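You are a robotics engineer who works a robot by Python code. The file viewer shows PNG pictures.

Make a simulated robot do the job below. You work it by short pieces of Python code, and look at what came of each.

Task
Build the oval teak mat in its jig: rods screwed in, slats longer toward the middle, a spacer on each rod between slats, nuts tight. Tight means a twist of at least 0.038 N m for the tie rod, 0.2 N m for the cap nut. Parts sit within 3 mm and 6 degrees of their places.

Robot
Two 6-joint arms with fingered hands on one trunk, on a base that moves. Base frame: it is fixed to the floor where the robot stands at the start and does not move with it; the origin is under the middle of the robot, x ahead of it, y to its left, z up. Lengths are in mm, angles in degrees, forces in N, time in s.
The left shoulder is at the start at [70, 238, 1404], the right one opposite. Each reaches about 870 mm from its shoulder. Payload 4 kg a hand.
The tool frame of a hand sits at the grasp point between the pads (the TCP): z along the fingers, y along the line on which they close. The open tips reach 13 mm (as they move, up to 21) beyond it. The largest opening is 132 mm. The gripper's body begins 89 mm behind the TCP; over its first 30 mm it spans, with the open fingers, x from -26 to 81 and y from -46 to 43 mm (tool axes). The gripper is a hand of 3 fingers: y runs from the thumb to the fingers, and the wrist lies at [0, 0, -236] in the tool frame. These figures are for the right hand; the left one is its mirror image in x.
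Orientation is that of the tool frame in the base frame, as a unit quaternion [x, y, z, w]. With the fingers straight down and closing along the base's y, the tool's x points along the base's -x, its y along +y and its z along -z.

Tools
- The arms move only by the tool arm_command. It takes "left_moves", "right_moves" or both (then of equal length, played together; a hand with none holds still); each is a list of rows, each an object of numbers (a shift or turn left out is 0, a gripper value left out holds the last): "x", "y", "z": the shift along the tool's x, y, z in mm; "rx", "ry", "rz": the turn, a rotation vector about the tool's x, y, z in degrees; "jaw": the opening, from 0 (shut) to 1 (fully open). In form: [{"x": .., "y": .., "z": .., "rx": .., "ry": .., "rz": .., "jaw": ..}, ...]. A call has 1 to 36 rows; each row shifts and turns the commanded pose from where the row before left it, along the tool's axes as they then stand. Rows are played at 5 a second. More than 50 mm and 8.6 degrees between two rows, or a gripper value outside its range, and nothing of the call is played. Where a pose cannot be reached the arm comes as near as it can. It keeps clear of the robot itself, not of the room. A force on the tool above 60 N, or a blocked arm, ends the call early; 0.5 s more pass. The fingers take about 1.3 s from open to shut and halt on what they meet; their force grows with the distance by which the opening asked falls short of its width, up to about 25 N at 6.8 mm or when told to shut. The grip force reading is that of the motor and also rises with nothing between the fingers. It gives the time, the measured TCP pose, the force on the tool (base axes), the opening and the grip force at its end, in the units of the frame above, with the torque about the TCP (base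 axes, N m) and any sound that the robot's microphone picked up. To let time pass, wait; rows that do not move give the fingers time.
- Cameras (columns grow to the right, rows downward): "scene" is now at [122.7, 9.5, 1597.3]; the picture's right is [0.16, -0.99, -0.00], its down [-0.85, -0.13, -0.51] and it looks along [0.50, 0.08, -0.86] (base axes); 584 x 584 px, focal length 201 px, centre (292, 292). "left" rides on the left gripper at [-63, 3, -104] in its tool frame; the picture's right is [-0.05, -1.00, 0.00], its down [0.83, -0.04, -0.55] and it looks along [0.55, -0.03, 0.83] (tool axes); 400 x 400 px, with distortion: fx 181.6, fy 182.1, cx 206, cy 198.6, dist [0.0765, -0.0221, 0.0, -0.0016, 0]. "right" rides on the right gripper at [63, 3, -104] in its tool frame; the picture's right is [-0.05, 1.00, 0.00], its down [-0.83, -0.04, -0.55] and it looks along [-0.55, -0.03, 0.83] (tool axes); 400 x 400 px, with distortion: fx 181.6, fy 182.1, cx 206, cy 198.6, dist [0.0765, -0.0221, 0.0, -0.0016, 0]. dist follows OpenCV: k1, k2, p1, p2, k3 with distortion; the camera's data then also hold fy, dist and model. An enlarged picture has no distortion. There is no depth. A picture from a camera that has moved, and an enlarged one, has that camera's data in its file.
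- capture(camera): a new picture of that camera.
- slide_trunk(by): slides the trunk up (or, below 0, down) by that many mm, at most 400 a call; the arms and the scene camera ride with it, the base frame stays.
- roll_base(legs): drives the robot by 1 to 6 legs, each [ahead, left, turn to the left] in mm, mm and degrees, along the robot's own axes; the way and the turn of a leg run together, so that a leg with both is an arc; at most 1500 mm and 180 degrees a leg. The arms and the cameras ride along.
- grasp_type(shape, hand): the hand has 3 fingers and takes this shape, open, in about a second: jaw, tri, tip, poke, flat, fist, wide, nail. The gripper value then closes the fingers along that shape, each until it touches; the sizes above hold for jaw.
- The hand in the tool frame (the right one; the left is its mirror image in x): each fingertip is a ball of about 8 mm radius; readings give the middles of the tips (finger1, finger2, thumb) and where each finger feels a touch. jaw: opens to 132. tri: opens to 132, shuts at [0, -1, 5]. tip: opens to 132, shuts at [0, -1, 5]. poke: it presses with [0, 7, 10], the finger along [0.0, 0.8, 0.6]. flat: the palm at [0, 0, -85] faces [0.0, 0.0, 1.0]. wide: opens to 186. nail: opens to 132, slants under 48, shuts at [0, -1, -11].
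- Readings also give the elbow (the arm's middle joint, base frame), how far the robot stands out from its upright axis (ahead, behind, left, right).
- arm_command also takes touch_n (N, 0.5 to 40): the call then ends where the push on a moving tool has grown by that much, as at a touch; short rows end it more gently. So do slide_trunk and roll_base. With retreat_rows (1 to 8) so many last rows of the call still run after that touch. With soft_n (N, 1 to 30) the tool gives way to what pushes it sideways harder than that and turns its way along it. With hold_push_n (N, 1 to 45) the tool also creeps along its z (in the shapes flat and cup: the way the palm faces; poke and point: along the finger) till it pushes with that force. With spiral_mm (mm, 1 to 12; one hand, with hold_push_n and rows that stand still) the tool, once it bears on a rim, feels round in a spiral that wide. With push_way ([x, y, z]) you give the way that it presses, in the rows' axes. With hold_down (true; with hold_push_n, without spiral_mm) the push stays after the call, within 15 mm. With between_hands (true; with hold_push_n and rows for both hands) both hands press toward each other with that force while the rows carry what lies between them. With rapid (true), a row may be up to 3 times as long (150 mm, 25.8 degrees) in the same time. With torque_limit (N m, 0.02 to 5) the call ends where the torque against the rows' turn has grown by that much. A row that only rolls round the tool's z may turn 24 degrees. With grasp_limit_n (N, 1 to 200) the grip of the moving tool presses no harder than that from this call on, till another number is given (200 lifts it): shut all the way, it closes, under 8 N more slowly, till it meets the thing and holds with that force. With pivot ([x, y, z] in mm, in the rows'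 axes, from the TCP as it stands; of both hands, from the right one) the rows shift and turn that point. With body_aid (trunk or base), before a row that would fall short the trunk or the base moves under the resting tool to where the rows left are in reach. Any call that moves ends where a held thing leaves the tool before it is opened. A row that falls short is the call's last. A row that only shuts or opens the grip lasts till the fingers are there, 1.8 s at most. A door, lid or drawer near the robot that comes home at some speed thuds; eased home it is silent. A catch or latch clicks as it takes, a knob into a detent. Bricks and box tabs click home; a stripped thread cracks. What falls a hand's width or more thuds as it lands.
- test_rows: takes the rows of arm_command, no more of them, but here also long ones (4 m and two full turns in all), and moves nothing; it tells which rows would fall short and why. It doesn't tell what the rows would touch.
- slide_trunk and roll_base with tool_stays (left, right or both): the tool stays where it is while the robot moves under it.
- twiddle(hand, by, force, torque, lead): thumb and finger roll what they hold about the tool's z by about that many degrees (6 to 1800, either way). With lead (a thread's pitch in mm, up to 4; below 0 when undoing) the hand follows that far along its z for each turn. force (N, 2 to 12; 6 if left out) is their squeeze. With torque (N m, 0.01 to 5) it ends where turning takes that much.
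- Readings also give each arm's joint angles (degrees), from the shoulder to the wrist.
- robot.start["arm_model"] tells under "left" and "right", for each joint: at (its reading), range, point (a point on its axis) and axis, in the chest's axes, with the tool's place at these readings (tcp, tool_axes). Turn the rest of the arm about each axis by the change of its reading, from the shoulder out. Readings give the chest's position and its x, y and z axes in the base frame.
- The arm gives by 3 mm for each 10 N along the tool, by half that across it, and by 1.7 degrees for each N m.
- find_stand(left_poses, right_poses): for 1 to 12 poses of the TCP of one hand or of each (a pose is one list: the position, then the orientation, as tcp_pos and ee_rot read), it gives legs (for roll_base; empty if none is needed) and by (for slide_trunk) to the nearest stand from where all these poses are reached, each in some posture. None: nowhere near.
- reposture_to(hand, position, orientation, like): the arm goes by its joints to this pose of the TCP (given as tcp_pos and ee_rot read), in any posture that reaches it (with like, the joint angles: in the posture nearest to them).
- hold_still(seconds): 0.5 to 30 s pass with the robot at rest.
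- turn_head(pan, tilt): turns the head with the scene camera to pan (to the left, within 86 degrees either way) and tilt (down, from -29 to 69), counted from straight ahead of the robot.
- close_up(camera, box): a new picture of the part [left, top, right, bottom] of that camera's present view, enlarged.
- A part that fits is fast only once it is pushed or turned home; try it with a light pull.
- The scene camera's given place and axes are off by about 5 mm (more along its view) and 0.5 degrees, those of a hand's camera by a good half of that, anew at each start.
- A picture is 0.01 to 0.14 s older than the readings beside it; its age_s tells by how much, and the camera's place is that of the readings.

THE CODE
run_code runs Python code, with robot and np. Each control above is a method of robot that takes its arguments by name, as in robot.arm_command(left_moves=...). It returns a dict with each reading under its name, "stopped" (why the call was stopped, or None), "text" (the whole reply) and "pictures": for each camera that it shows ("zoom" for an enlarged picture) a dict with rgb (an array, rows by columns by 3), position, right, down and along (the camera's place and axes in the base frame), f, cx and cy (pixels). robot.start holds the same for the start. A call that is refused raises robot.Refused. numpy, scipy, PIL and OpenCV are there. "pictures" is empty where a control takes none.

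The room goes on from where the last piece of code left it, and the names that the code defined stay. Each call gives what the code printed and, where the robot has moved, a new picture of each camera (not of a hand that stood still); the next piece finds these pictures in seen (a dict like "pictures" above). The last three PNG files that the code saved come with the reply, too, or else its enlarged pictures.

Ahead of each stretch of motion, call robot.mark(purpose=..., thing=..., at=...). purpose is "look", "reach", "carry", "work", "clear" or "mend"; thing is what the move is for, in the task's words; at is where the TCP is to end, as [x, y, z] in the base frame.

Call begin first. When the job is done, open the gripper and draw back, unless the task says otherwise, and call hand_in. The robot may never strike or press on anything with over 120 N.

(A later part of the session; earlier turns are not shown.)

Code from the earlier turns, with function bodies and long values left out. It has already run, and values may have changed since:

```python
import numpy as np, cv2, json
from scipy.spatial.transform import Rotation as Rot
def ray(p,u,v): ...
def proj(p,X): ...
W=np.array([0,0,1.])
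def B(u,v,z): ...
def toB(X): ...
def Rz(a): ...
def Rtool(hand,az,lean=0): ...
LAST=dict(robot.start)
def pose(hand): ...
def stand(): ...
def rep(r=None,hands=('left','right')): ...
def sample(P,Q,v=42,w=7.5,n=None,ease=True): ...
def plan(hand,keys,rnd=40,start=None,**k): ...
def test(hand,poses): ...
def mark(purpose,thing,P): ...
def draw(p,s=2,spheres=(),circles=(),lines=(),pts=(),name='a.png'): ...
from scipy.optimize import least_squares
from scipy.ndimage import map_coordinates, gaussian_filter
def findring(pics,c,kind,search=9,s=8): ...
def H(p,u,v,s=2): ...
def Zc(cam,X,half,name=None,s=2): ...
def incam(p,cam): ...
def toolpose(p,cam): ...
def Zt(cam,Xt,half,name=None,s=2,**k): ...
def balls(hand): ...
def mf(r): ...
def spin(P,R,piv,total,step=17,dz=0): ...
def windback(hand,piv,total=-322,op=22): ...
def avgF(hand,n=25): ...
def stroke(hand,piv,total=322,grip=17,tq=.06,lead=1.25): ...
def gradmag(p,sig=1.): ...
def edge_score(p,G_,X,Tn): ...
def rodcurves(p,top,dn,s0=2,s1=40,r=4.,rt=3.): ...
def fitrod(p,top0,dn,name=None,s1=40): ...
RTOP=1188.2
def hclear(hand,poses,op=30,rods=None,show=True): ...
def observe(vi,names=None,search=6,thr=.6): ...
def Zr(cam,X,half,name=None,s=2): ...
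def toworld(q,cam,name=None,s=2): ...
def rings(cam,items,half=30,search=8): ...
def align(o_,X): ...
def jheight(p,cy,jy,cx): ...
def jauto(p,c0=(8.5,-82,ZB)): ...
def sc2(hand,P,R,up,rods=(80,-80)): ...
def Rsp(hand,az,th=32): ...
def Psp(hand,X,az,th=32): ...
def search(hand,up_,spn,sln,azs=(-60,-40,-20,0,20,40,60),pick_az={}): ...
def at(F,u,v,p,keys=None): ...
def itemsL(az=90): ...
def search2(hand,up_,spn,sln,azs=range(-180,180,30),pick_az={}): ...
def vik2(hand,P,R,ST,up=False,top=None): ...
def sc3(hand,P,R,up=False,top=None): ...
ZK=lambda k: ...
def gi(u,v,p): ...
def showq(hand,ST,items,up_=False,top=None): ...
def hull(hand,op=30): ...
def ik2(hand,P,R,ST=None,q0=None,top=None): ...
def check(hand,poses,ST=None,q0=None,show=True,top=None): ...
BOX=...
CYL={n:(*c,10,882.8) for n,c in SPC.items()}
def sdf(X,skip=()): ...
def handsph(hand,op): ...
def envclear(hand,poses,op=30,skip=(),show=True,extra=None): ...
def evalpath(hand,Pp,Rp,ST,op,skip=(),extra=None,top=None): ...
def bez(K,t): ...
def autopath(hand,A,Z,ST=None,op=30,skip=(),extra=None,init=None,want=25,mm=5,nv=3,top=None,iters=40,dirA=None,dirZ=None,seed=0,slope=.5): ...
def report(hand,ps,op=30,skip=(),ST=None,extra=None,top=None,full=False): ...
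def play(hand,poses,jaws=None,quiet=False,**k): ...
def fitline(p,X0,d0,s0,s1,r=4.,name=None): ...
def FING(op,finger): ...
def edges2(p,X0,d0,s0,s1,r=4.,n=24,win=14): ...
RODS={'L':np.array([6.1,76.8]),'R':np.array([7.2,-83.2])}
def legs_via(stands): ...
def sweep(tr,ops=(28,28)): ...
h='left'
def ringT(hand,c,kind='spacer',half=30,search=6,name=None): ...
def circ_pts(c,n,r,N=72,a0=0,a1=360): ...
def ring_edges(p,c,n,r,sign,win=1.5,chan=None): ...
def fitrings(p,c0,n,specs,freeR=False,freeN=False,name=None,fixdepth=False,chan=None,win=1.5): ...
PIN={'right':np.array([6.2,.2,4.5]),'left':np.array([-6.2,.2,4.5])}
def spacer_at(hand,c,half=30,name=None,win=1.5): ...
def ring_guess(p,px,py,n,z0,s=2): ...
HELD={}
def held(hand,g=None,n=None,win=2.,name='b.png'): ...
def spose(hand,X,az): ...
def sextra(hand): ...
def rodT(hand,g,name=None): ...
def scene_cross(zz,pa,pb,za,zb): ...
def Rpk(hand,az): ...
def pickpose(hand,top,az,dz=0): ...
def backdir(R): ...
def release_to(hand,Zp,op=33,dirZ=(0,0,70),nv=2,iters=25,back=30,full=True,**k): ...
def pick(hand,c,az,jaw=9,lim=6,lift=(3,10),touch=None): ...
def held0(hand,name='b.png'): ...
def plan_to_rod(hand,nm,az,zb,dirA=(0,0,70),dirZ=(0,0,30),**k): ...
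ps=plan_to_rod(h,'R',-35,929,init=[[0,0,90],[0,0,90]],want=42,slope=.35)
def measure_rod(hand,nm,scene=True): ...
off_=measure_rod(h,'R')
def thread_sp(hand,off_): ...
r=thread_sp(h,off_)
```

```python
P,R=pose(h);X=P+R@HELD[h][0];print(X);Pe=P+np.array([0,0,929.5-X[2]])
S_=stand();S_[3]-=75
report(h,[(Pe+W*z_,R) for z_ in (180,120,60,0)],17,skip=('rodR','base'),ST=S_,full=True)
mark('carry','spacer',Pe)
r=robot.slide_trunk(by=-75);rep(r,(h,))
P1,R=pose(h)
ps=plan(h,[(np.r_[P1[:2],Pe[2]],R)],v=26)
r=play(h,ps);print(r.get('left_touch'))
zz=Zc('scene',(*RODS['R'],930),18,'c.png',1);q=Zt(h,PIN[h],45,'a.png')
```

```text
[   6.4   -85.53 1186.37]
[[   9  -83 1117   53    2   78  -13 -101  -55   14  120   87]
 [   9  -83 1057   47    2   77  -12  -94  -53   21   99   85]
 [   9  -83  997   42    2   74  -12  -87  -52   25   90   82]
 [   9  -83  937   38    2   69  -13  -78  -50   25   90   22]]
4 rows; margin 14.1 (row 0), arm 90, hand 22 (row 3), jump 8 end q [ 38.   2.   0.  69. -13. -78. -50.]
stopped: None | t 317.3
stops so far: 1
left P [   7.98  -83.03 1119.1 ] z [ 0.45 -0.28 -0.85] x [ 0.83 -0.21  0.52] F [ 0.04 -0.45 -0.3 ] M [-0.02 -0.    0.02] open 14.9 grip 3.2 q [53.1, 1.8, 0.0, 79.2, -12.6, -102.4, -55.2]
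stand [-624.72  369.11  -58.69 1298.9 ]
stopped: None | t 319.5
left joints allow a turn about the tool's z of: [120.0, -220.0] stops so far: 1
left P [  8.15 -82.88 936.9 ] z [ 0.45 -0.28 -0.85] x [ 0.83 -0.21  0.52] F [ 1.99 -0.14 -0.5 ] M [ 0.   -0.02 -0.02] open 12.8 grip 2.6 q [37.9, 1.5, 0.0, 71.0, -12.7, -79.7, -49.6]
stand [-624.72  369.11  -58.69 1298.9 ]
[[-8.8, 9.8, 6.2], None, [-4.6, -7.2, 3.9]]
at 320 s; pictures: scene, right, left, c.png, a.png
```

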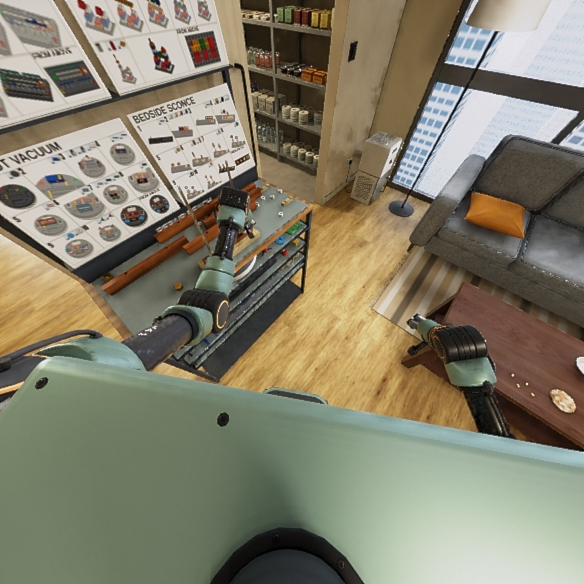

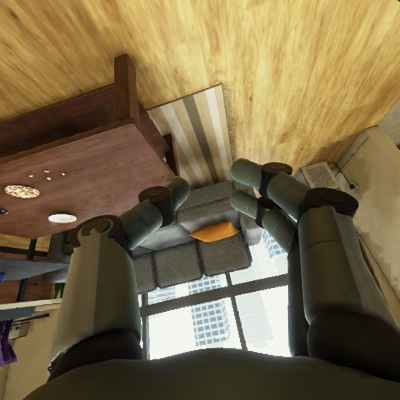

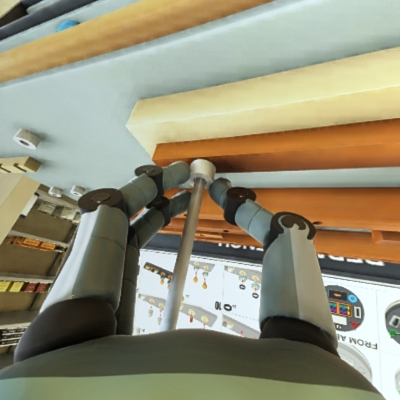

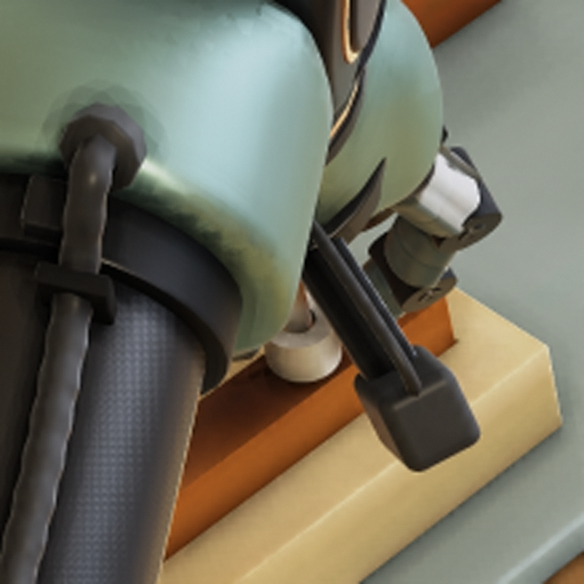

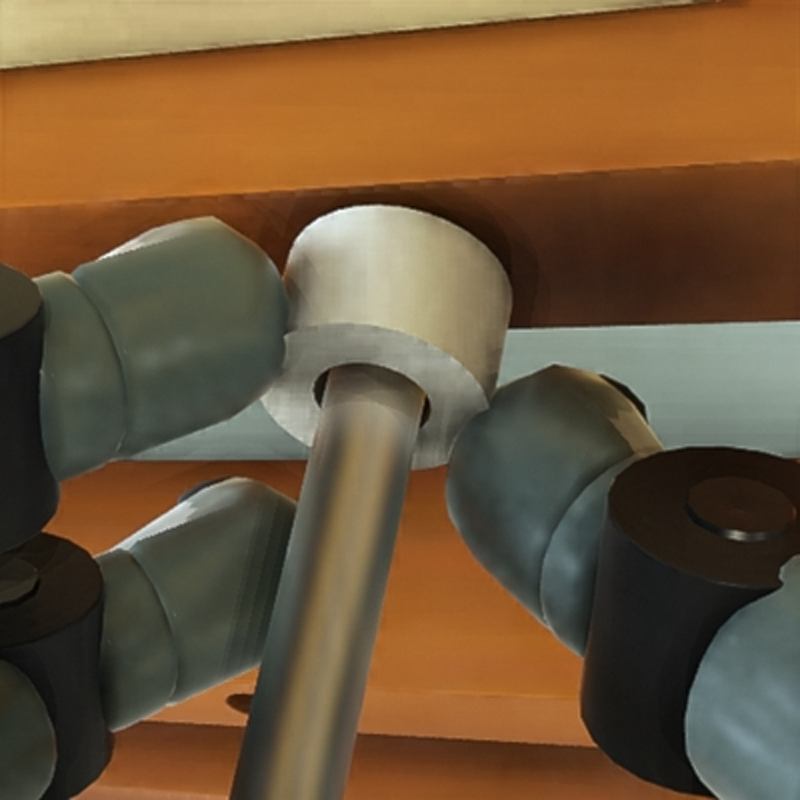

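```python
CYL['spR']=(*RODS['R'],9.6,926.8)
ZE=(np.array([176.5,247-23,950.]),Rz(-.4)@Rtool(h,-90))
ps=release_to(h,ZE,op=36,back=110,want=32,slope=.4,init=[[-120,30,30],[-60,60,40],[0,30,40]],nv=3,iters=35,dirZ=(0,0,30));test(h,ps)
```

```text
[[  -7  -78  940   36    0   74  -14  -81  -50   23  102    9]
 [ -22  -71  944   35   -1   77  -15  -85  -53   20  113   15]
 [ -47  -49  952   32   -3   85  -16  -92  -61   17  104   36]
 [ -64  -18  958   28   -2   93  -14  -99  -69   16   93   52]
 [ -72   17  962   25    2  100   -9 -104  -75   11   94   48]
 [ -69   53  963   22    9  106    1 -109  -79    6  116   40]
 [ -55   86  963   19   19  108   15 -110  -81    5  108   33]
 [ -31  116  962   18   30  107   29 -107  -84    8  102   37]
 [   0  141  962   18   39  102   40 -104  -90   11  102   36]
 [  35  161  963   20   43   95   45 -102  -99   13  108   43]
 [  71  178  965   24   45   85   47 -103 -110   12  119   60]
 [ 108  194  967   30   45   75   44 -104 -122   11  134   51]
 [ 145  210  967   39   44   61   37 -104 -135   11  152   43]
 [ 171  221  960   46   42   49   29 -101 -146   14  165   37]
 [ 176  224  950   48   41   45   27 -100 -150   14  164   29]]
15 rows; margin 5.4 (row 6), arm 93, hand 9 (row 0), jump 14 end q [  48.   41.    0.   45.   27. -100. -150.]
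every row is in reach
left fingertips at the last pose, as now bent (base frame): [[512.0, 260.0, 944.0], [525.0, 239.0, 945.0], [545.0, 260.0, 947.0]]
at 320 s; pictures: scene
```

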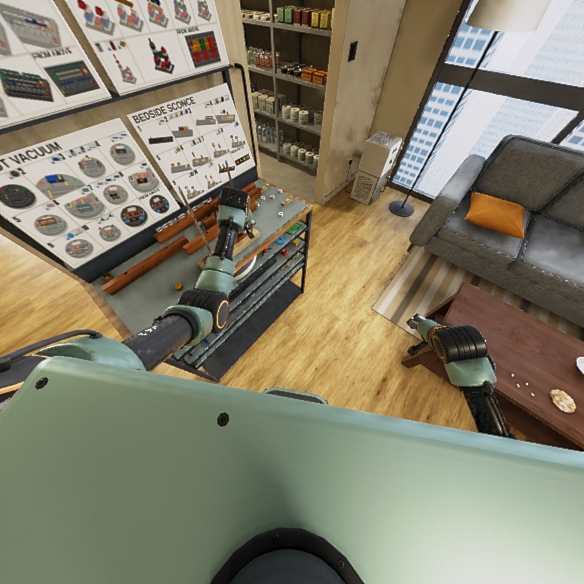

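```python
mark('clear','spacer',ps[3][0])
r=play(h,ps,{0:34})
def hole_at(hand,c,name=None,half=22):
    p=Zr(hand,c,half) if hand!='scene' else Zc(hand,c,20);r=findring([p],np.array(c,float),'hole',7)
    f=fitrings(p,B(*r[0]),W,[(5.6,1)],freeR=True,name=name,win=1.2,chan=(1,0,0));return toB(f[0]),f[1],round(f[2],3)
print(hole_at(h,(176,167,910.8),'a.png'))
try: print(hole_at(h,(177,327,910.8),'b.png'))
except Exception as e: print('near hole',e)
zz=Zc('scene',(7,0,930),40,'c.png',1)
```

```text
stopped: None | t 324.0
left joints allow a turn about the tool's z of: [20.0, -320.0] stops so far: 1
left P [177.66 227.23 950.6 ] z [-0.    0.01 -1.  ] x [-0.   -1.   -0.01] F [-0.17  0.39 -0.7 ] M [ 0.01 -0.03 -0.03] open 32.8 grip 0.1 q [46.2, 42.2, 0.0, 47.4, 28.2, -100.9, -148.7]
stand [-624.72  369.11  -58.69 1298.4 ]
(array([174.  , 167.28, 910.8 ]), array([5.36]), 0.055)
(array([175.21, 327.84, 910.8 ]), array([5.21]), 0.015)
at 324 s; pictures: scene, left, a.png, b.png, c.png
```

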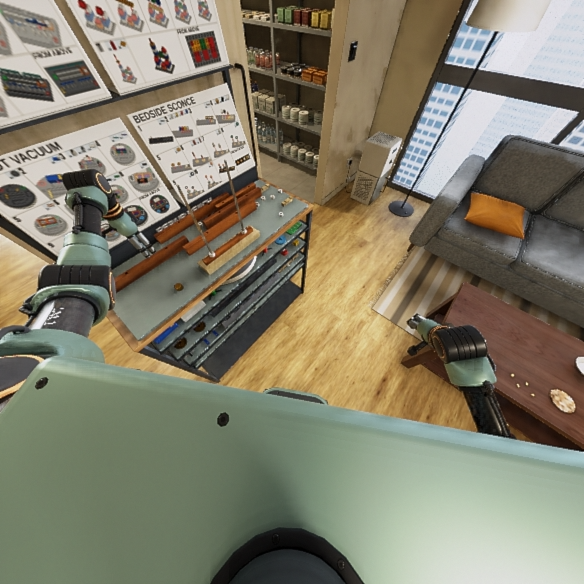

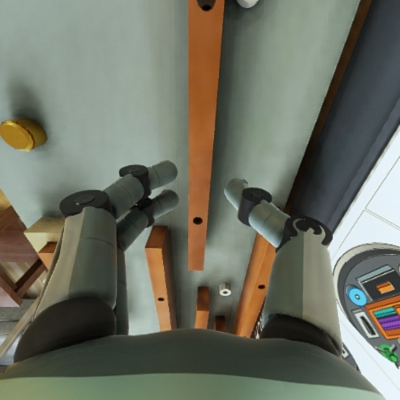

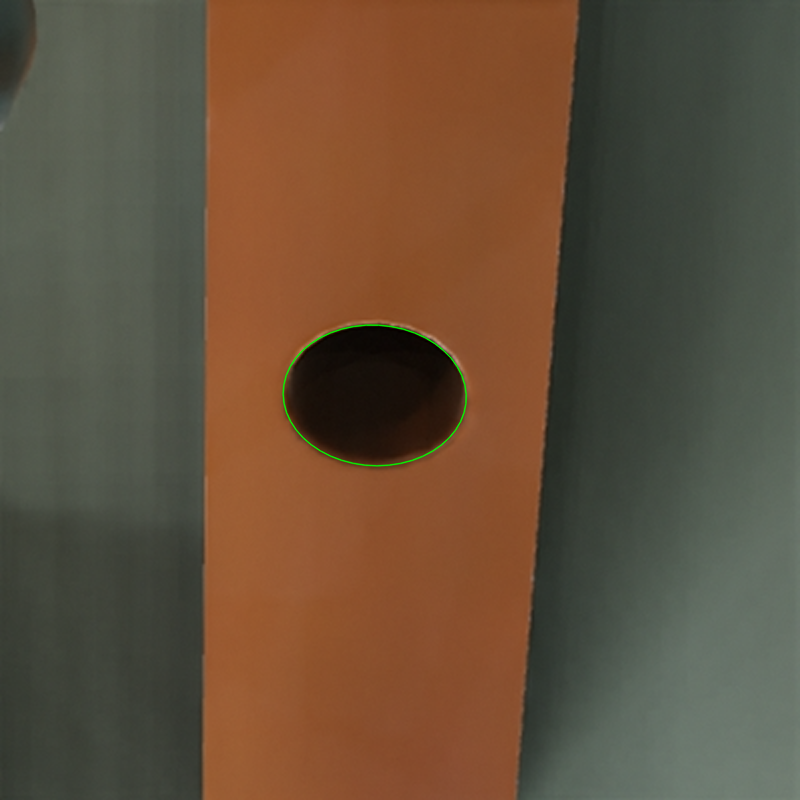

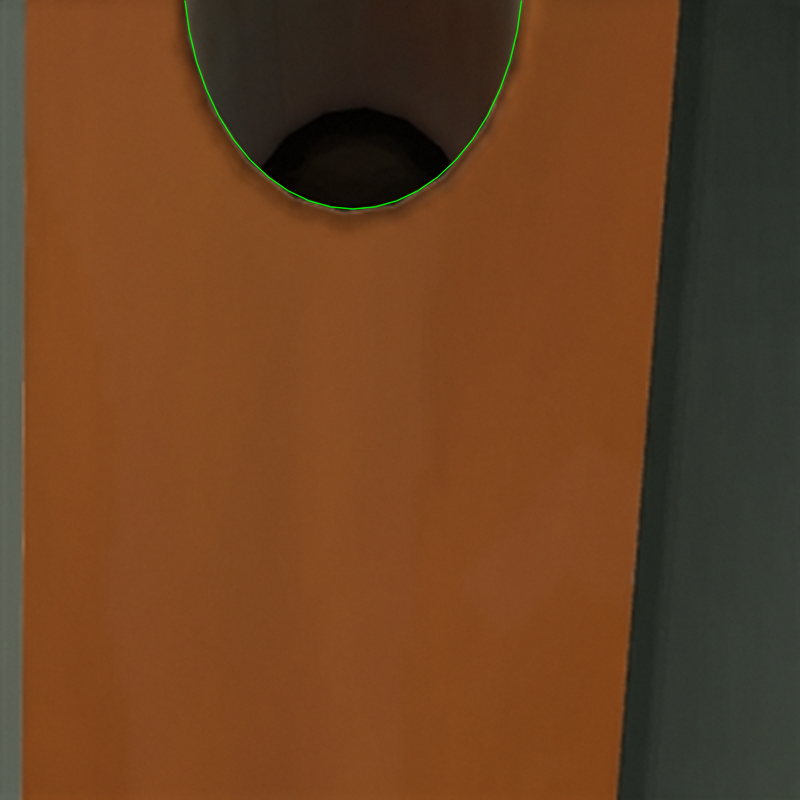

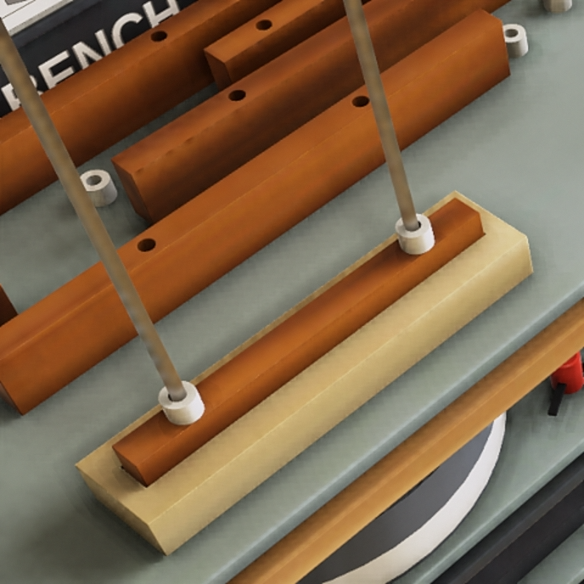

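```python
def slat_grasp_pose(hand,h1,h2,az,z=899.,offs=23.):
    h1,h2=np.array(h1[:2]),np.array(h2[:2]);d=(h2-h1)/np.linalg.norm(h2-h1);d*=np.sign(d[1]*np.sign(az))
    m=(h1+h2)/2+d*offs;return np.r_[m,z],Rtool(hand,np.degrees(np.arctan2(d[1],d[0])))
Pg,Rg=slat_grasp_pose(h,(174.0,167.28),(175.21,327.84),-90);P,R=pose(h);print(Pg-P)
ps=plan(h,[(np.r_[Pg[:2],Pg[2]+25],Rg),(Pg,Rg)],v=18);envclear(h,ps,33)
mark('reach','slat',Pg);r=play(h,ps)
r=robot.arm_command(left_moves=[{'jaw':0}],grasp_limit_n=22);rep(r,(h,));print(r.get('left_touch'),LAST['left_fingertips'])
```

```text
[ -3.22  -2.67 -51.6 ]
  clear [('E', (5.6, 29, 2)), ('wall', (56.2, 35, 4)), ('strip', (59.6, 35, 4)), ('D', (63.4, 34, 4))]
stopped: None | t 326.0
left joints allow a turn about the tool's z of: [20.0, -320.0] stops so far: 1
left P [173.48 223.51 898.9 ] z [ 0. -0. -1.] x [ 0. -1.  0.] F [ 0.72 -0.07 -0.7 ] M [0.01 0.02 0.02] open 32.8 grip 0.1 q [43.6, 40.0, 0.0, 43.3, 27.8, -93.6, -149.1]
stand [-624.72  369.11  -58.69 1298.4 ]
stopped: None | t 327.3
left joints allow a turn about the tool's z of: [20.0, -320.0] stops so far: 1
left P [173.76 223.4  898.5 ] z [ 0.01 -0.   -1.  ] x [ 0. -1.  0.] F [0.95 0.48 0.5 ] M [0.02 0.03 0.04] open 14.5 grip 22.1 q [43.6, 40.0, 0.0, 43.2, 27.7, -93.6, -149.1]
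stand [-624.72  369.11  -58.69 1298.4 ]
[[-11.0, 9.6, 5.3], [12.0, 9.5, 5.3], [0.4, -11.8, 4.7]] [[-11.9, 14.1, 5.1], [12.5, 14.5, 5.3], [-0.5, -17.8, 3.9]]
at 327 s; pictures: scene, left
```

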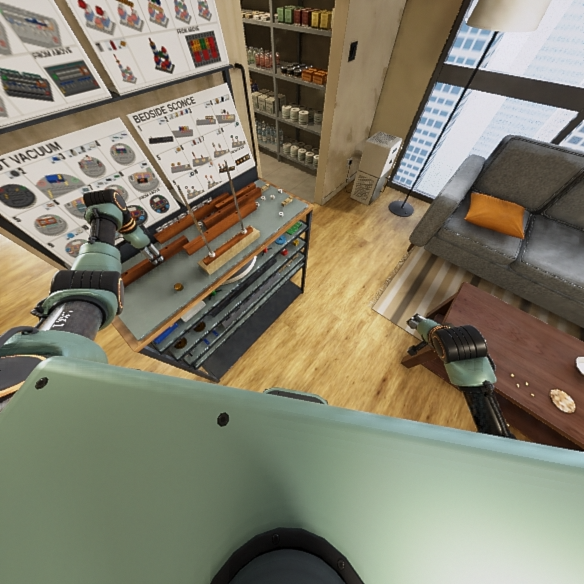

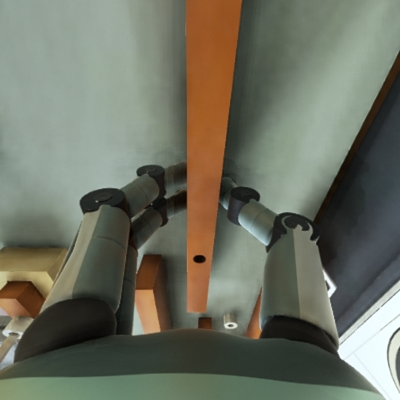

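```python
def line_edges(p,A,Bq,nrm,win=2.,N=40,chan=(1,0,-1),sign=-1):
    """edge points across the 3D segment A-B, searched along nrm (outward); slat is redder than its surroundings"""
    X=A+(Bq-A)*np.linspace(0,1,N)[:,None];ds=np.linspace(-win,win,61);Q=proj(p,(X[:,None]+ds[None,:,None]*nrm).reshape(-1,3)).reshape(N,-1,2)
    f=gaussian_filter(p['rgb'].astype(float)@np.array(chan,float),.8);g=np.gradient(map_coordinates(f,[Q[...,1],Q[...,0]],order=1,mode='nearest'),axis=1)*sign
    i=g.argmax(1);w=g.max(1);ok=(i>2)&(i<58)&((Q>0)&(Q<f.shape[0]-1)).all((1,2));out=[]
    for k in np.where(ok)[0]:
        lo,hi=max(0,i[k]-4),min(61,i[k]+5);ww=np.maximum(g[k,lo:hi]-.5*w[k],0)
        if ww.sum()>0 and w[k]>.6: out.append((Q[k,lo:hi]*ww[:,None]).sum(0)/ww.sum())
    return np.array(out).reshape(-1,2)
SLW=[10.]
def slatT(hand,hole0,d0,name='a.png',L=333,win=2.,freeW=False):
    """far hole centre (top face) and the direction from it to the near hole, in the tool frame"""
    hole=np.array(hole0,float);d=np.array(d0,float);d/=np.linalg.norm(d);ov=(L-160)/2
    segs=[(-min(ov-4,80),-12),(-12,40),(45,95),(95,128)];pics=[Zt(hand,hole+d*(a+b)/2,hf) for (a,b),hf in zip(segs,(36,50,66,66))];ph=Zt(hand,hole,20);hw=SLW[0]
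    x=np.zeros(6);h0,dd0=hole.copy(),d.copy()
    def unp(x):
        d=dd0+np.array([0,x[3],x[4]])/100;d/=np.linalg.norm(d);y=np.array([0,1.,0])-d*d[1];y/=np.linalg.norm(y);n=np.cross(d,y);n*=-np.sign(n[2])
        return h0+np.array([x[0],x[1],0 if freeW else x[2]]),d,y,n,SLW[0]+(x[5] if freeW else 0)
    for w_ in (win,win*.5,.6):
        hole,d,y,n,hw=unp(x);E_=[]
        for p,(a,b) in zip(pics,segs):
            for s in (1,-1): E_+=[(ray(p,*e)[1],s) for e in line_edges(p,hole+d*a+y*s*hw,hole+d*b+y*s*hw,y*s,w_)]
        D=np.array([e[0] for e in E_]);S=np.array([e[1] for e in E_]);o=ph['position']
        Dh=np.array([ray(ph,*e[:2])[1] for e in ring_edges(ph,hole,n,5.3,1,max(w_,1.),(1,0,0))])
        def res(x):
            hole,d,y,n,hw=unp(x);hit=lambda D:o+D*(((hole-o)@n)/(D@n))[:,None]-hole
            rh=np.linalg.norm(hit(Dh),axis=1);return np.r_[hit(D)@y-S*hw,rh-rh.mean(),x*1e-3]
        s=least_squares(res,x,loss='cauchy',f_scale=.06);x=s.x
    hole,d,y,n,hw=unp(x)
    if name:
        pf=Zt(hand,hole+d*45,120);draw(pf,2,lines=[(hole-d*ov+y*k*hw,hole+d*130+y*k*hw) for k in (1,-1)]+[(hole-d*ov+y*hw,hole-d*ov-y*hw)],circles=[(hole,n,5.3)],name=name)
    print('slat hole',hole.round(2),'dir',d.round(4),'half width %.2f rms %.3f n %d'%(hw,np.median(np.abs(s.fun)),len(D)));return hole,d,n
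P,R=pose(h);h0=R.T@(np.array([174.0,167.28,910.8])-P);d0=R.T@np.array([.0075,1,0]);print(h0,d0)
s0=slatT(h,h0,d0,freeW=True);s0=slatT(h,h0,d0)
```

```text
[ 56.13  -0.23 -12.24] [-1.   -0.01 -0.  ]
slat hole [ 56.04  -0.01 -12.24] dir [-1. -0. -0.] half width 10.00 rms 0.033 n 320
slat hole [ 55.98  -0.01 -12.26] dir [-1. -0. -0.] half width 10.00 rms 0.031 n 320
at 327 s; pictures: a.png
```

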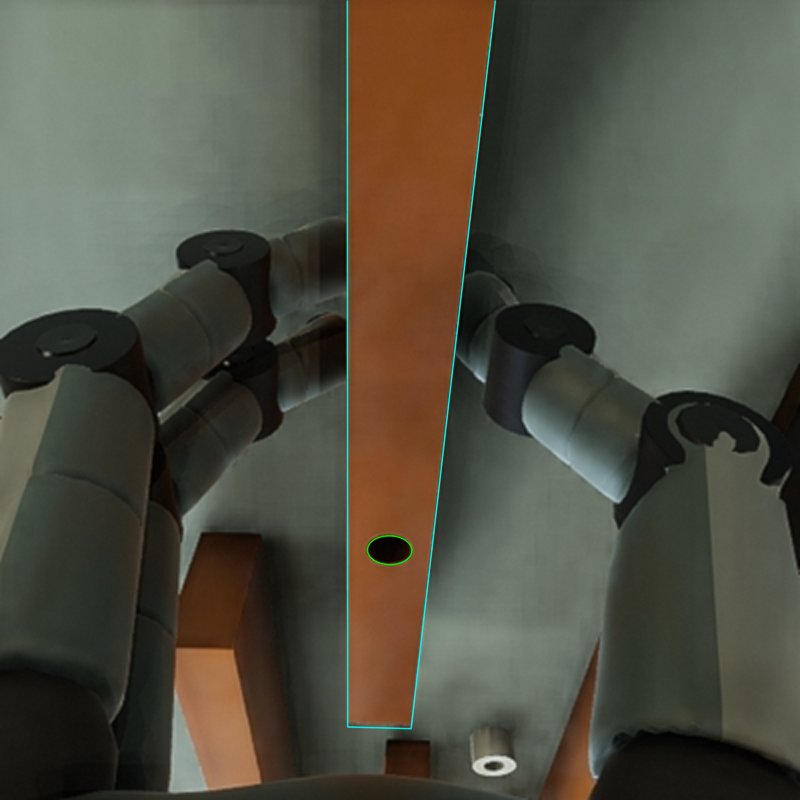

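```python
mark('carry','slat',(7,-26,1232))
r=robot.slide_trunk(by=float(LAST['trunk travel left (down, up)'][1])-1);rep(r,(h,));print(r.get('left_touch'))
s1_=slatT(h,s0[0],s0[1]);print(np.degrees(s1_[1]-s0[1]))
```

```text
stopped: None | t 330.1
stops so far: 1
left P [ 173.54  222.3  1089.9 ] z [ 0. -0. -1.] x [ 0. -1.  0.] F [-0.04 -0.09 -2.1 ] M [-0.02  0.01 -0.01] open 14.4 grip 22.0 q [43.2, 40.1, 0.0, 43.7, 28.1, -93.7, -148.9]
stand [-624.72  369.11  -58.69 1492.2 ]
[[-10.8, 9.7, 5.1], [12.1, 8.6, 6.1], [0.3, -11.6, 4.1]]
slat hole [ 55.4    0.42 -14.16] dir [-1.   -0.    0.03] half width 10.00 rms 0.041 n 320
[0.03 0.13 2.02]
at 330 s; pictures: scene, right, left, a.png
```

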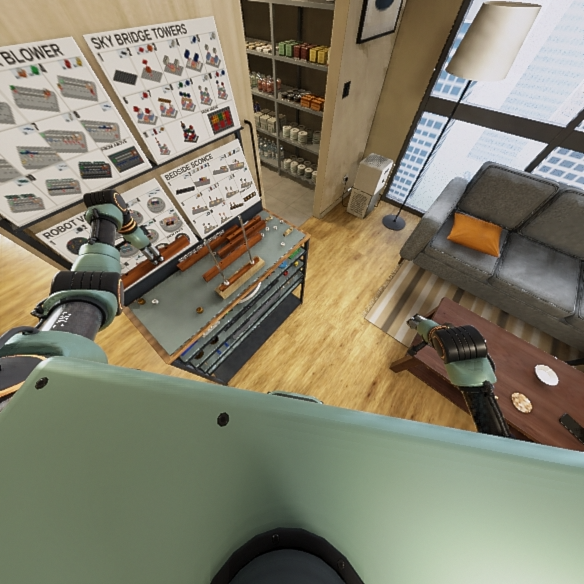

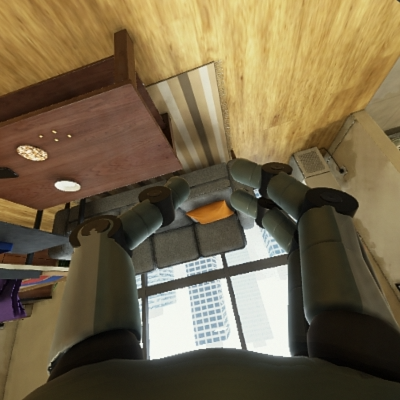

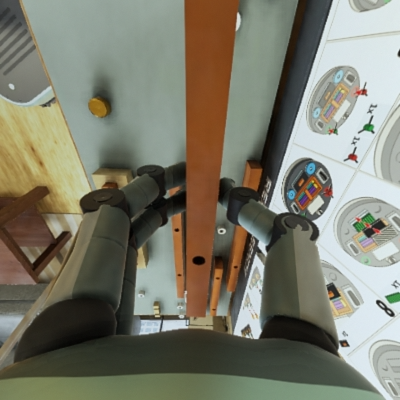

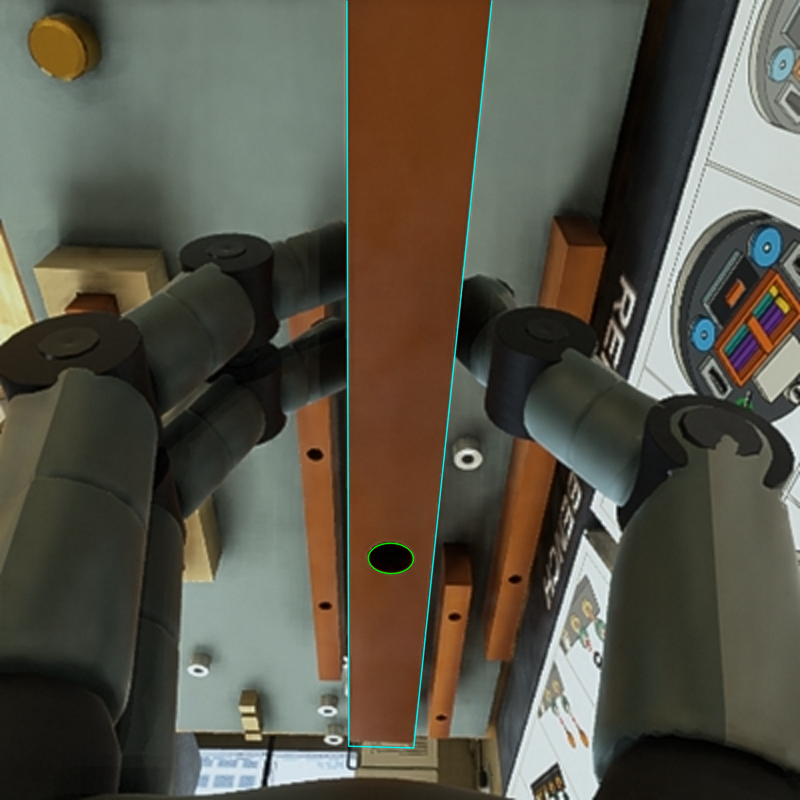

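```python
del BOX['E']
def slatextra(s,L):
    hole,d,n=s;ov=(L-160)/2;t=np.linspace(-ov+8,160+ov-8,int(L/14))[:,None]
    C=np.vstack([hole+d*t-n*10,hole+d*t-n*30]);return C,np.full(len(C),12.)
ex=slatextra(s1_,333);P,R=pose(h)
Z_=(np.array([62,25,1232.]),Rtool(h,-90))
print(ik2(h,*Z_),ik2(h,np.array([7,-27,1232.]),Rtool(h,-90)),ik2(h,np.array([75,45,1232.]),Rtool(h,-90)))
for Pz in ([62,25,1232.],[75,45,1232.],[85,40,1225.],[70,20,1225.]):
    pf=incam({'position':0,'f':181.6,'cx':206,'cy':198.6},h);Rr=Rtool(h,-90)
    print(Pz,ik2(h,np.array(Pz),Rr)[1].round(1),[proj(pf,Rr.T@(np.array([*RODS[k],RTOP])-Pz)).round() for k in 'LR'])
```

```text
(array([  62.83,   17.85,    0.  ,   47.47,    8.63, -111.21, -134.15]), np.float64(3.7859900847204955), np.float64(203.38557483767815)) (array([  63.39,   10.01,    0.  ,   47.95,    4.8 , -111.62, -128.5 ]), np.float64(3.376585543457125), np.float64(208.29381876867285)) (array([  61.46,   20.47,    0.  ,   49.36,   10.39, -112.04, -135.54]), np.float64(2.963310205652931), np.float64(203.5884448091261))
[62, 25, 1232.0] 3.8 [array([131.,  97.]), array([154., 247.])]
[75, 45, 1232.0] 3.0 [array([119., 125.]), array([146., 257.])]
[85, 40, 1225.0] 6.8 [array([100., 119.]), array([136., 259.])]
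[70, 20, 1225.0] 7.3 [array([114.,  89.]), array([146., 248.])]
at 330 s; pictures: none, as the robot has not moved
```

```python
Z_=(np.array([54,22,1233.]),Rtool(h,-90))
ps=sample(*autopath(h,(P,R),Z_,op=15,extra=ex,nv=2,iters=20,mm=3,want=30,init=[[20,-30,30],[20,-20,30]]),v=32,w=4)
report(h,ps,15,extra=ex,full=True);test(h,ps);print([np.degrees(Rot.from_matrix(r_@R.T).as_rotvec()).round(1) for _,r_ in ps])
```

```text
[[ 168  210 1098   47   38   40   25  -93 -149   11  198  130]
 [ 156  184 1113   50   36   41   23  -96 -147   11  188  126]
 [ 145  159 1129   52   33   41   21  -99 -145   12  180  101]
 [ 132  134 1145   54   31   43   18 -101 -143   12  176   77]
 [ 119  110 1161   55   28   44   16 -104 -141   11  176   58]
 [ 105   87 1178   57   25   46   14 -106 -139    9  179   49]
 [  90   65 1196   59   23   47   12 -108 -137    7  186   44]
 [  73   44 1213   60   20   48   11 -110 -135    5  193   44]
 [  60   29 1227   61   18   49    9 -112 -134    3  199   41]
 [  54   22 1233   62   17   50    9 -112 -133    3  202   39]]
10 rows; margin 2.6 (row 9), arm 176, hand 39 (row 9), jump 3 end q [  62.   17.    0.   50.    9. -112. -133.]
every row is in reach
left fingertips at the last pose, as now bent (base frame): [[474.0, 29.0, 1232.0], [483.0, 6.0, 1232.0], [507.0, 29.0, 1232.0]]
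[array([0.1, 0.5, 0.2]), array([0.3, 1.3, 0.6]), array([0.4, 1.6, 0.8]), array([0.5, 1.7, 0.8]), array([0.5, 1.5, 0.8]), array([0.5, 1.2, 0.6]), array([0.4, 0.8, 0.4]), array([0.3, 0.5, 0.1]), array([ 0.2,  0.3, -0. ]), array([ 0.1,  0.2, -0.1])]
at 330 s; pictures: scene
```

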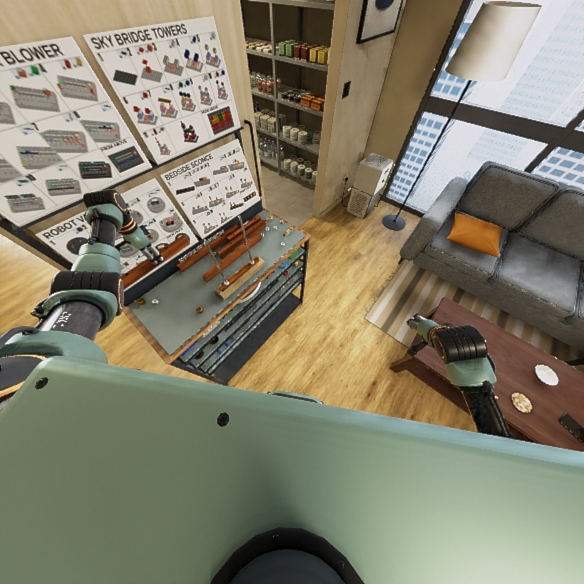

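```python
r=play(h,ps);print(r.get('left_touch'))
s2_=slatT(h,s1_[0],s1_[1],name=None);print(np.degrees(s2_[1]-s0[1]))
P,R=pose(h)
gs={k:R.T@(np.array([*RODS[k],RTOP])-P) for k in 'LR'}
qL=Zt(h,gs['L'],20,'a.png',pts=[gs['L']]);qR=Zt(h,gs['R'],20,'b.png',pts=[gs['R']])
```

```text
stopped: None | t 333.1
left joints allow a turn about the tool's z of: [40.0, -300.0] stops so far: 1
left P [  53.17   23.84 1236.9 ] z [-0. -0. -1.] x [-0.01 -1.    0.  ] F [ 0.37  0.39 -2.1 ] M [-0.09  0.01  0.02] open 14.4 grip 21.7 q [60.7, 17.7, 0.0, 53.4, 9.8, -115.0, -133.1]
stand [-624.72  369.11  -58.69 1492.9 ]
[[-11.2, 9.2, 5.1], [12.8, 9.0, 5.1], [0.1, -11.4, 4.0]]
slat hole [ 55.96   0.43 -14.04] dir [-1.   -0.    0.04] half width 10.00 rms 0.045 n 262
[0.04 0.12 2.33]
at 333 s; pictures: scene, left, a.png, b.png
```

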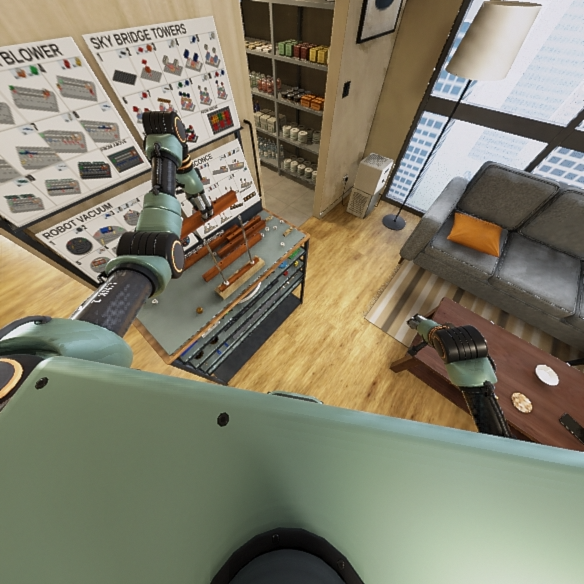

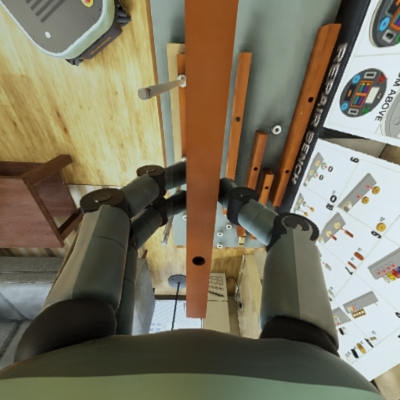

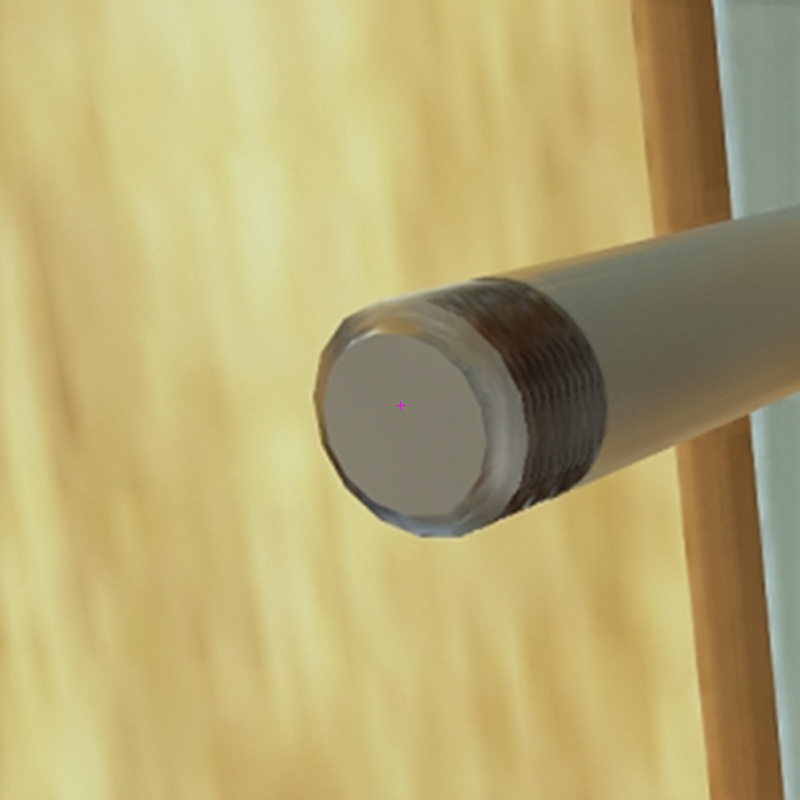

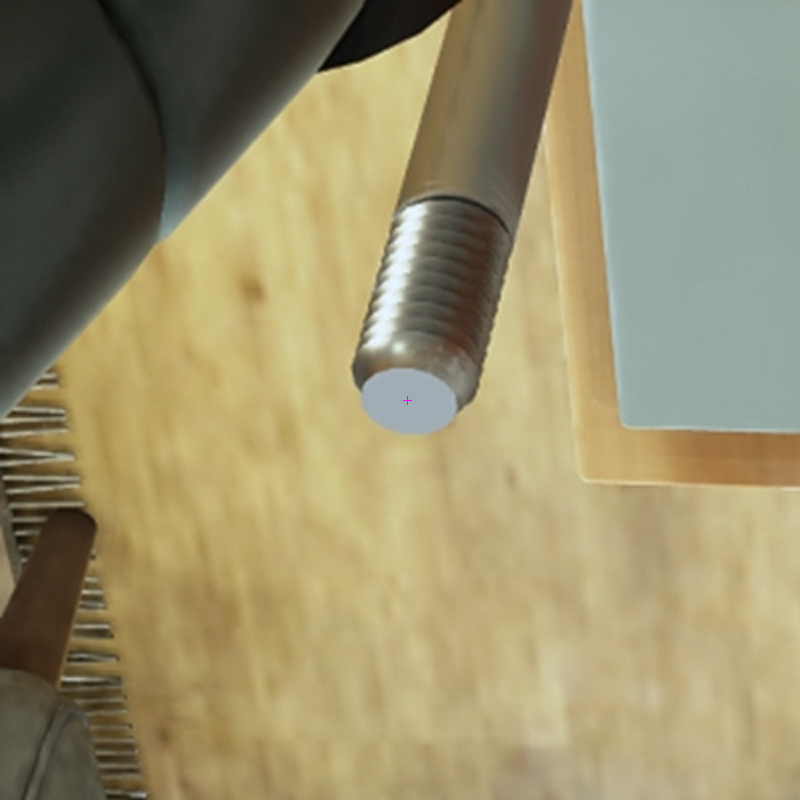

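```python
def top_from(hand,q,px,py):
    P,R=pose(hand);o,d=ray(*H(q,px,py));o=P+R@o;d=R@d;return o+d*(RTOP-o[2])/d[2]
tL=top_from(h,qL,406,425);tR=top_from(h,qR,410,401);print(tL,tR,np.linalg.norm(tL-tR))
def slat_pose(hand,s,tnear,tfar,gap,level=1.,R0_=None):
    """tool pose with the holes' lower ends over the two rod tops; the lower of them is gap above"""
    hole,d,n=s;R=pose(hand)[1] if R0_ is None else R0_
    want=(tnear-tfar);want[2]=0;want/=np.linalg.norm(want);dW=R@d
    pitch=np.arcsin(dW[2]);ax=np.cross(dW,W);ax/=np.linalg.norm(ax);R=Rot.from_rotvec(-ax*pitch*level).as_matrix()@R;dW=R@d
    R=Rz(np.degrees(np.arctan2(np.cross(dW,want)[2],dW@want)))@R
    b1=R@(hole-n*40);b2=R@(hole+d*160-n*40);P=(tnear+tfar)/2-(b1+b2)/2;P[2]=RTOP+gap-min(b1[2],b2[2]);return P,R
Pn_,Rn_=slat_pose(h,s2_,tL,tR,8,level=.6);print(Pn_,Rn_,ik2(h,Pn_,Rn_))
P,R=pose(h);ex=slatextra(s2_,333)
ps=plan(h,[((P+Pn_)/2+np.array([0,0,1.5]),Rn_),(Pn_,Rn_)],v=22);report(h,ps,15,extra=ex,full=True);test(h,ps)
```

```text
[   6.24   76.15 1188.2 ] [   7.4   -83.27 1188.2 ] 159.42938645458784
[   7.5   -26.68 1225.83] [[ 0.01 -1.   -0.  ]
 [-1.   -0.01  0.02]
 [-0.02  0.   -1.  ]] (array([  64.26,    9.69,    0.  ,   44.98,    3.82, -110.66, -128.34]), np.float64(4.339072721817033), np.float64(208.186627329012))
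[[  47   17 1236   62   16   50    8 -113 -133    2  204   34]
 [  34    3 1233   63   14   48    6 -113 -131    2  205   23]
 [  21  -11 1230   64   12   47    5 -112 -130    3  206   13]
 [  12  -22 1227   64   10   46    4 -111 -129    4  207    8]
 [   8  -27 1226   64   10   45    4 -111 -128    4  208    6]]
5 rows; margin 2.0 (row 0), arm 204, hand 6 (row 4), jump 2 end q [  64.   10.    0.   45.    4. -111. -128.]
every row is in reach
left fingertips at the last pose, as now bent (base frame): [[451.0, -35.0, 1221.0], [460.0, -58.0, 1220.0], [484.0, -35.0, 1221.0]]
at 333 s; pictures: scene
```

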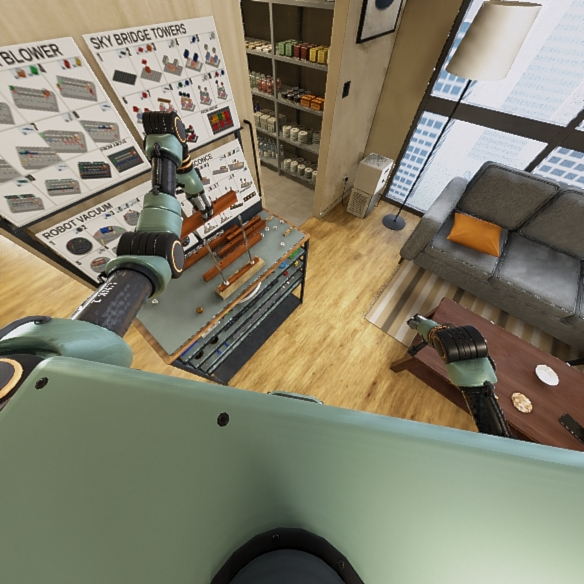

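```python
r=play(h,ps);P,R=pose(h);print(P-Pn_,np.degrees(Rot.from_matrix(R@Rn_.T).as_rotvec()))
s3_=slatT(h,s2_[0],s2_[1],name=None);hole,d,n=s3_
b1=P+R@(hole-n*40);b2=P+R@(hole+d*160-n*40);print('far',b1-tR,'near',b2-tL)
zL=Zc('scene',(*RODS['L'],1205),16);zR=Zc('scene',(*RODS['R'],1205),16)
for z_,nm,t_,hh in ((zL,'a.png',tL,P+R@(hole+d*160)),(zR,'b.png',tR,P+R@hole)):
    draw(z_,1,circles=[(B(*t_),W,3),(B(*hh),W,5.3)],name=nm)
```

```text
stopped: None | t 335.2
left joints allow a turn about the tool's z of: [40.0, -300.0] stops so far: 1
left P [   7.09  -27.36 1226.  ] z [-0.    0.02 -1.  ] x [ 0.01 -1.   -0.02] F [-0.37  0.15 -1.5 ] M [-0.03 -0.02  0.  ] open 14.3 grip 21.9 q [62.8, 9.8, 0.0, 48.6, 4.1, -112.5, -127.7]
stand [-624.72  369.11  -58.69 1492.9 ]
[-0.41 -0.68  0.17] [-0.09 -0.15  0.14]
slat hole [ 56.03   0.42 -14.09] dir [-1.   -0.    0.04] half width 10.00 rms 0.044 n 291
far [-0.19 -1.02 10.75] near [-0.63 -0.48  8.22]
at 335 s; pictures: scene, left, a.png, b.png
```

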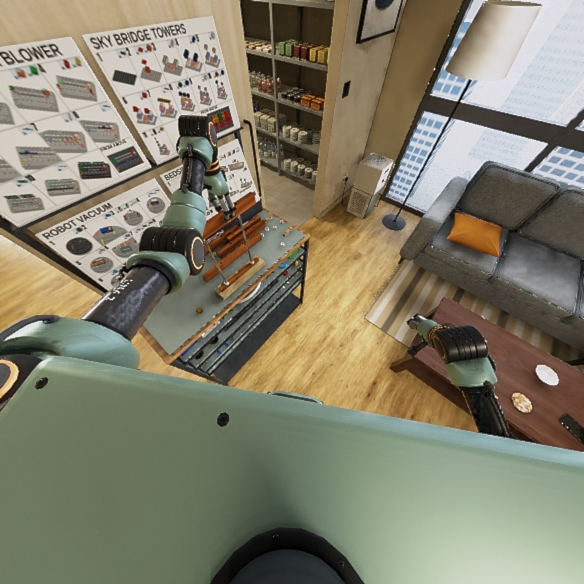

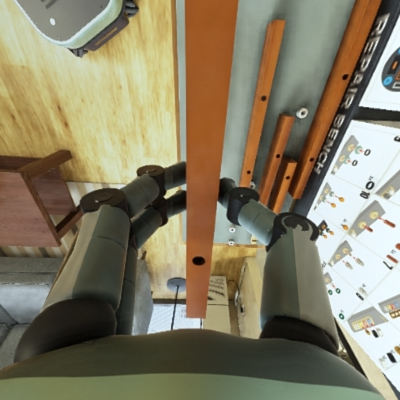

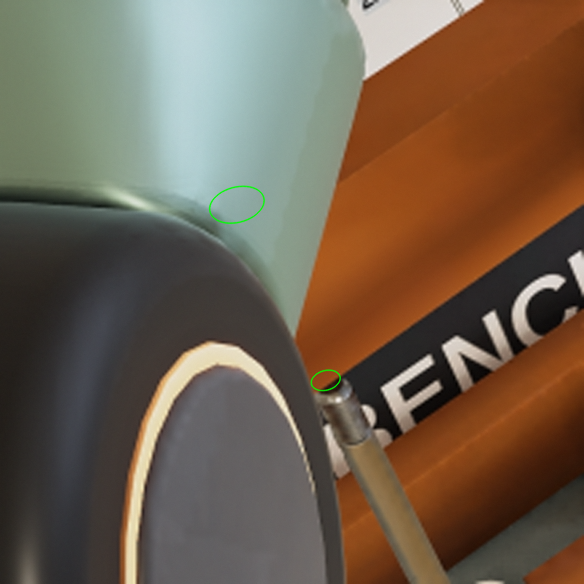

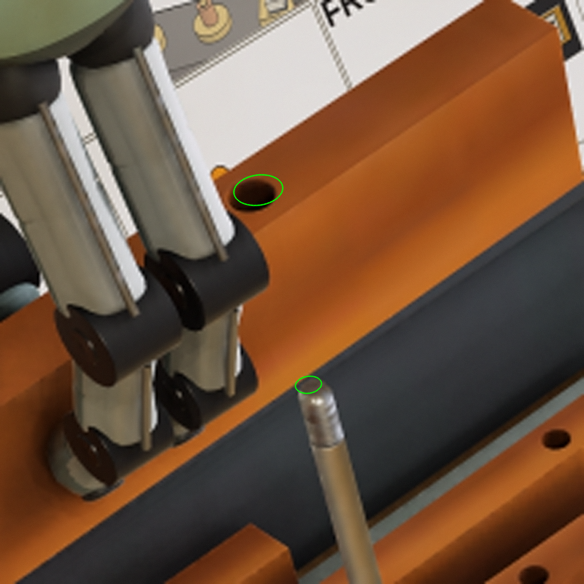

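```python
P,R=pose(h);ps=[(P-W*z_,R) for z_ in (4,7,10,13,17,22,27,32)]
mark('work','slat',ps[-1][0]);r=play(h,ps,touch_n=2);print(r.get('left_touch'))
s3_=slatT(h,s3_[0],s3_[1],name=None)
zz=Zc('scene',(7,-10,1170),30,'a.png',2)
```

```text
stopped: stopped in row 5 (left hand): the force on the tool changed by as much as was asked; the commanded pose now lies on the row's line, as far along as the tool got | t 336.7
left joints allow a turn about the tool's z of: [40.0, -300.0] stops so far: 1 stopped in row 5 (left hand): the force on the tool changed by as much as was asked; the commanded pose now lies on the row's line, as far along as the tool got
left P [   7.33  -25.95 1214.7 ] z [-0.    0.02 -1.  ] x [ 0.01 -1.   -0.02] F [-0.2  -0.24 -1.4 ] M [-0.04  0.04 -0.01] open 14.4 grip 21.7 q [62.0, 9.8, 0.0, 48.4, 4.2, -111.6, -127.7]
stand [-624.72  369.11  -58.69 1492.9 ]
[[-12.3, 9.5, 5.1], [12.8, 8.9, 4.8], [0.3, -11.7, 4.3]]
slat hole [ 56.3    0.27 -13.29] dir [-1.    0.    0.02] half width 10.00 rms 0.046 n 294
at 337 s; pictures: scene, left, a.png
```

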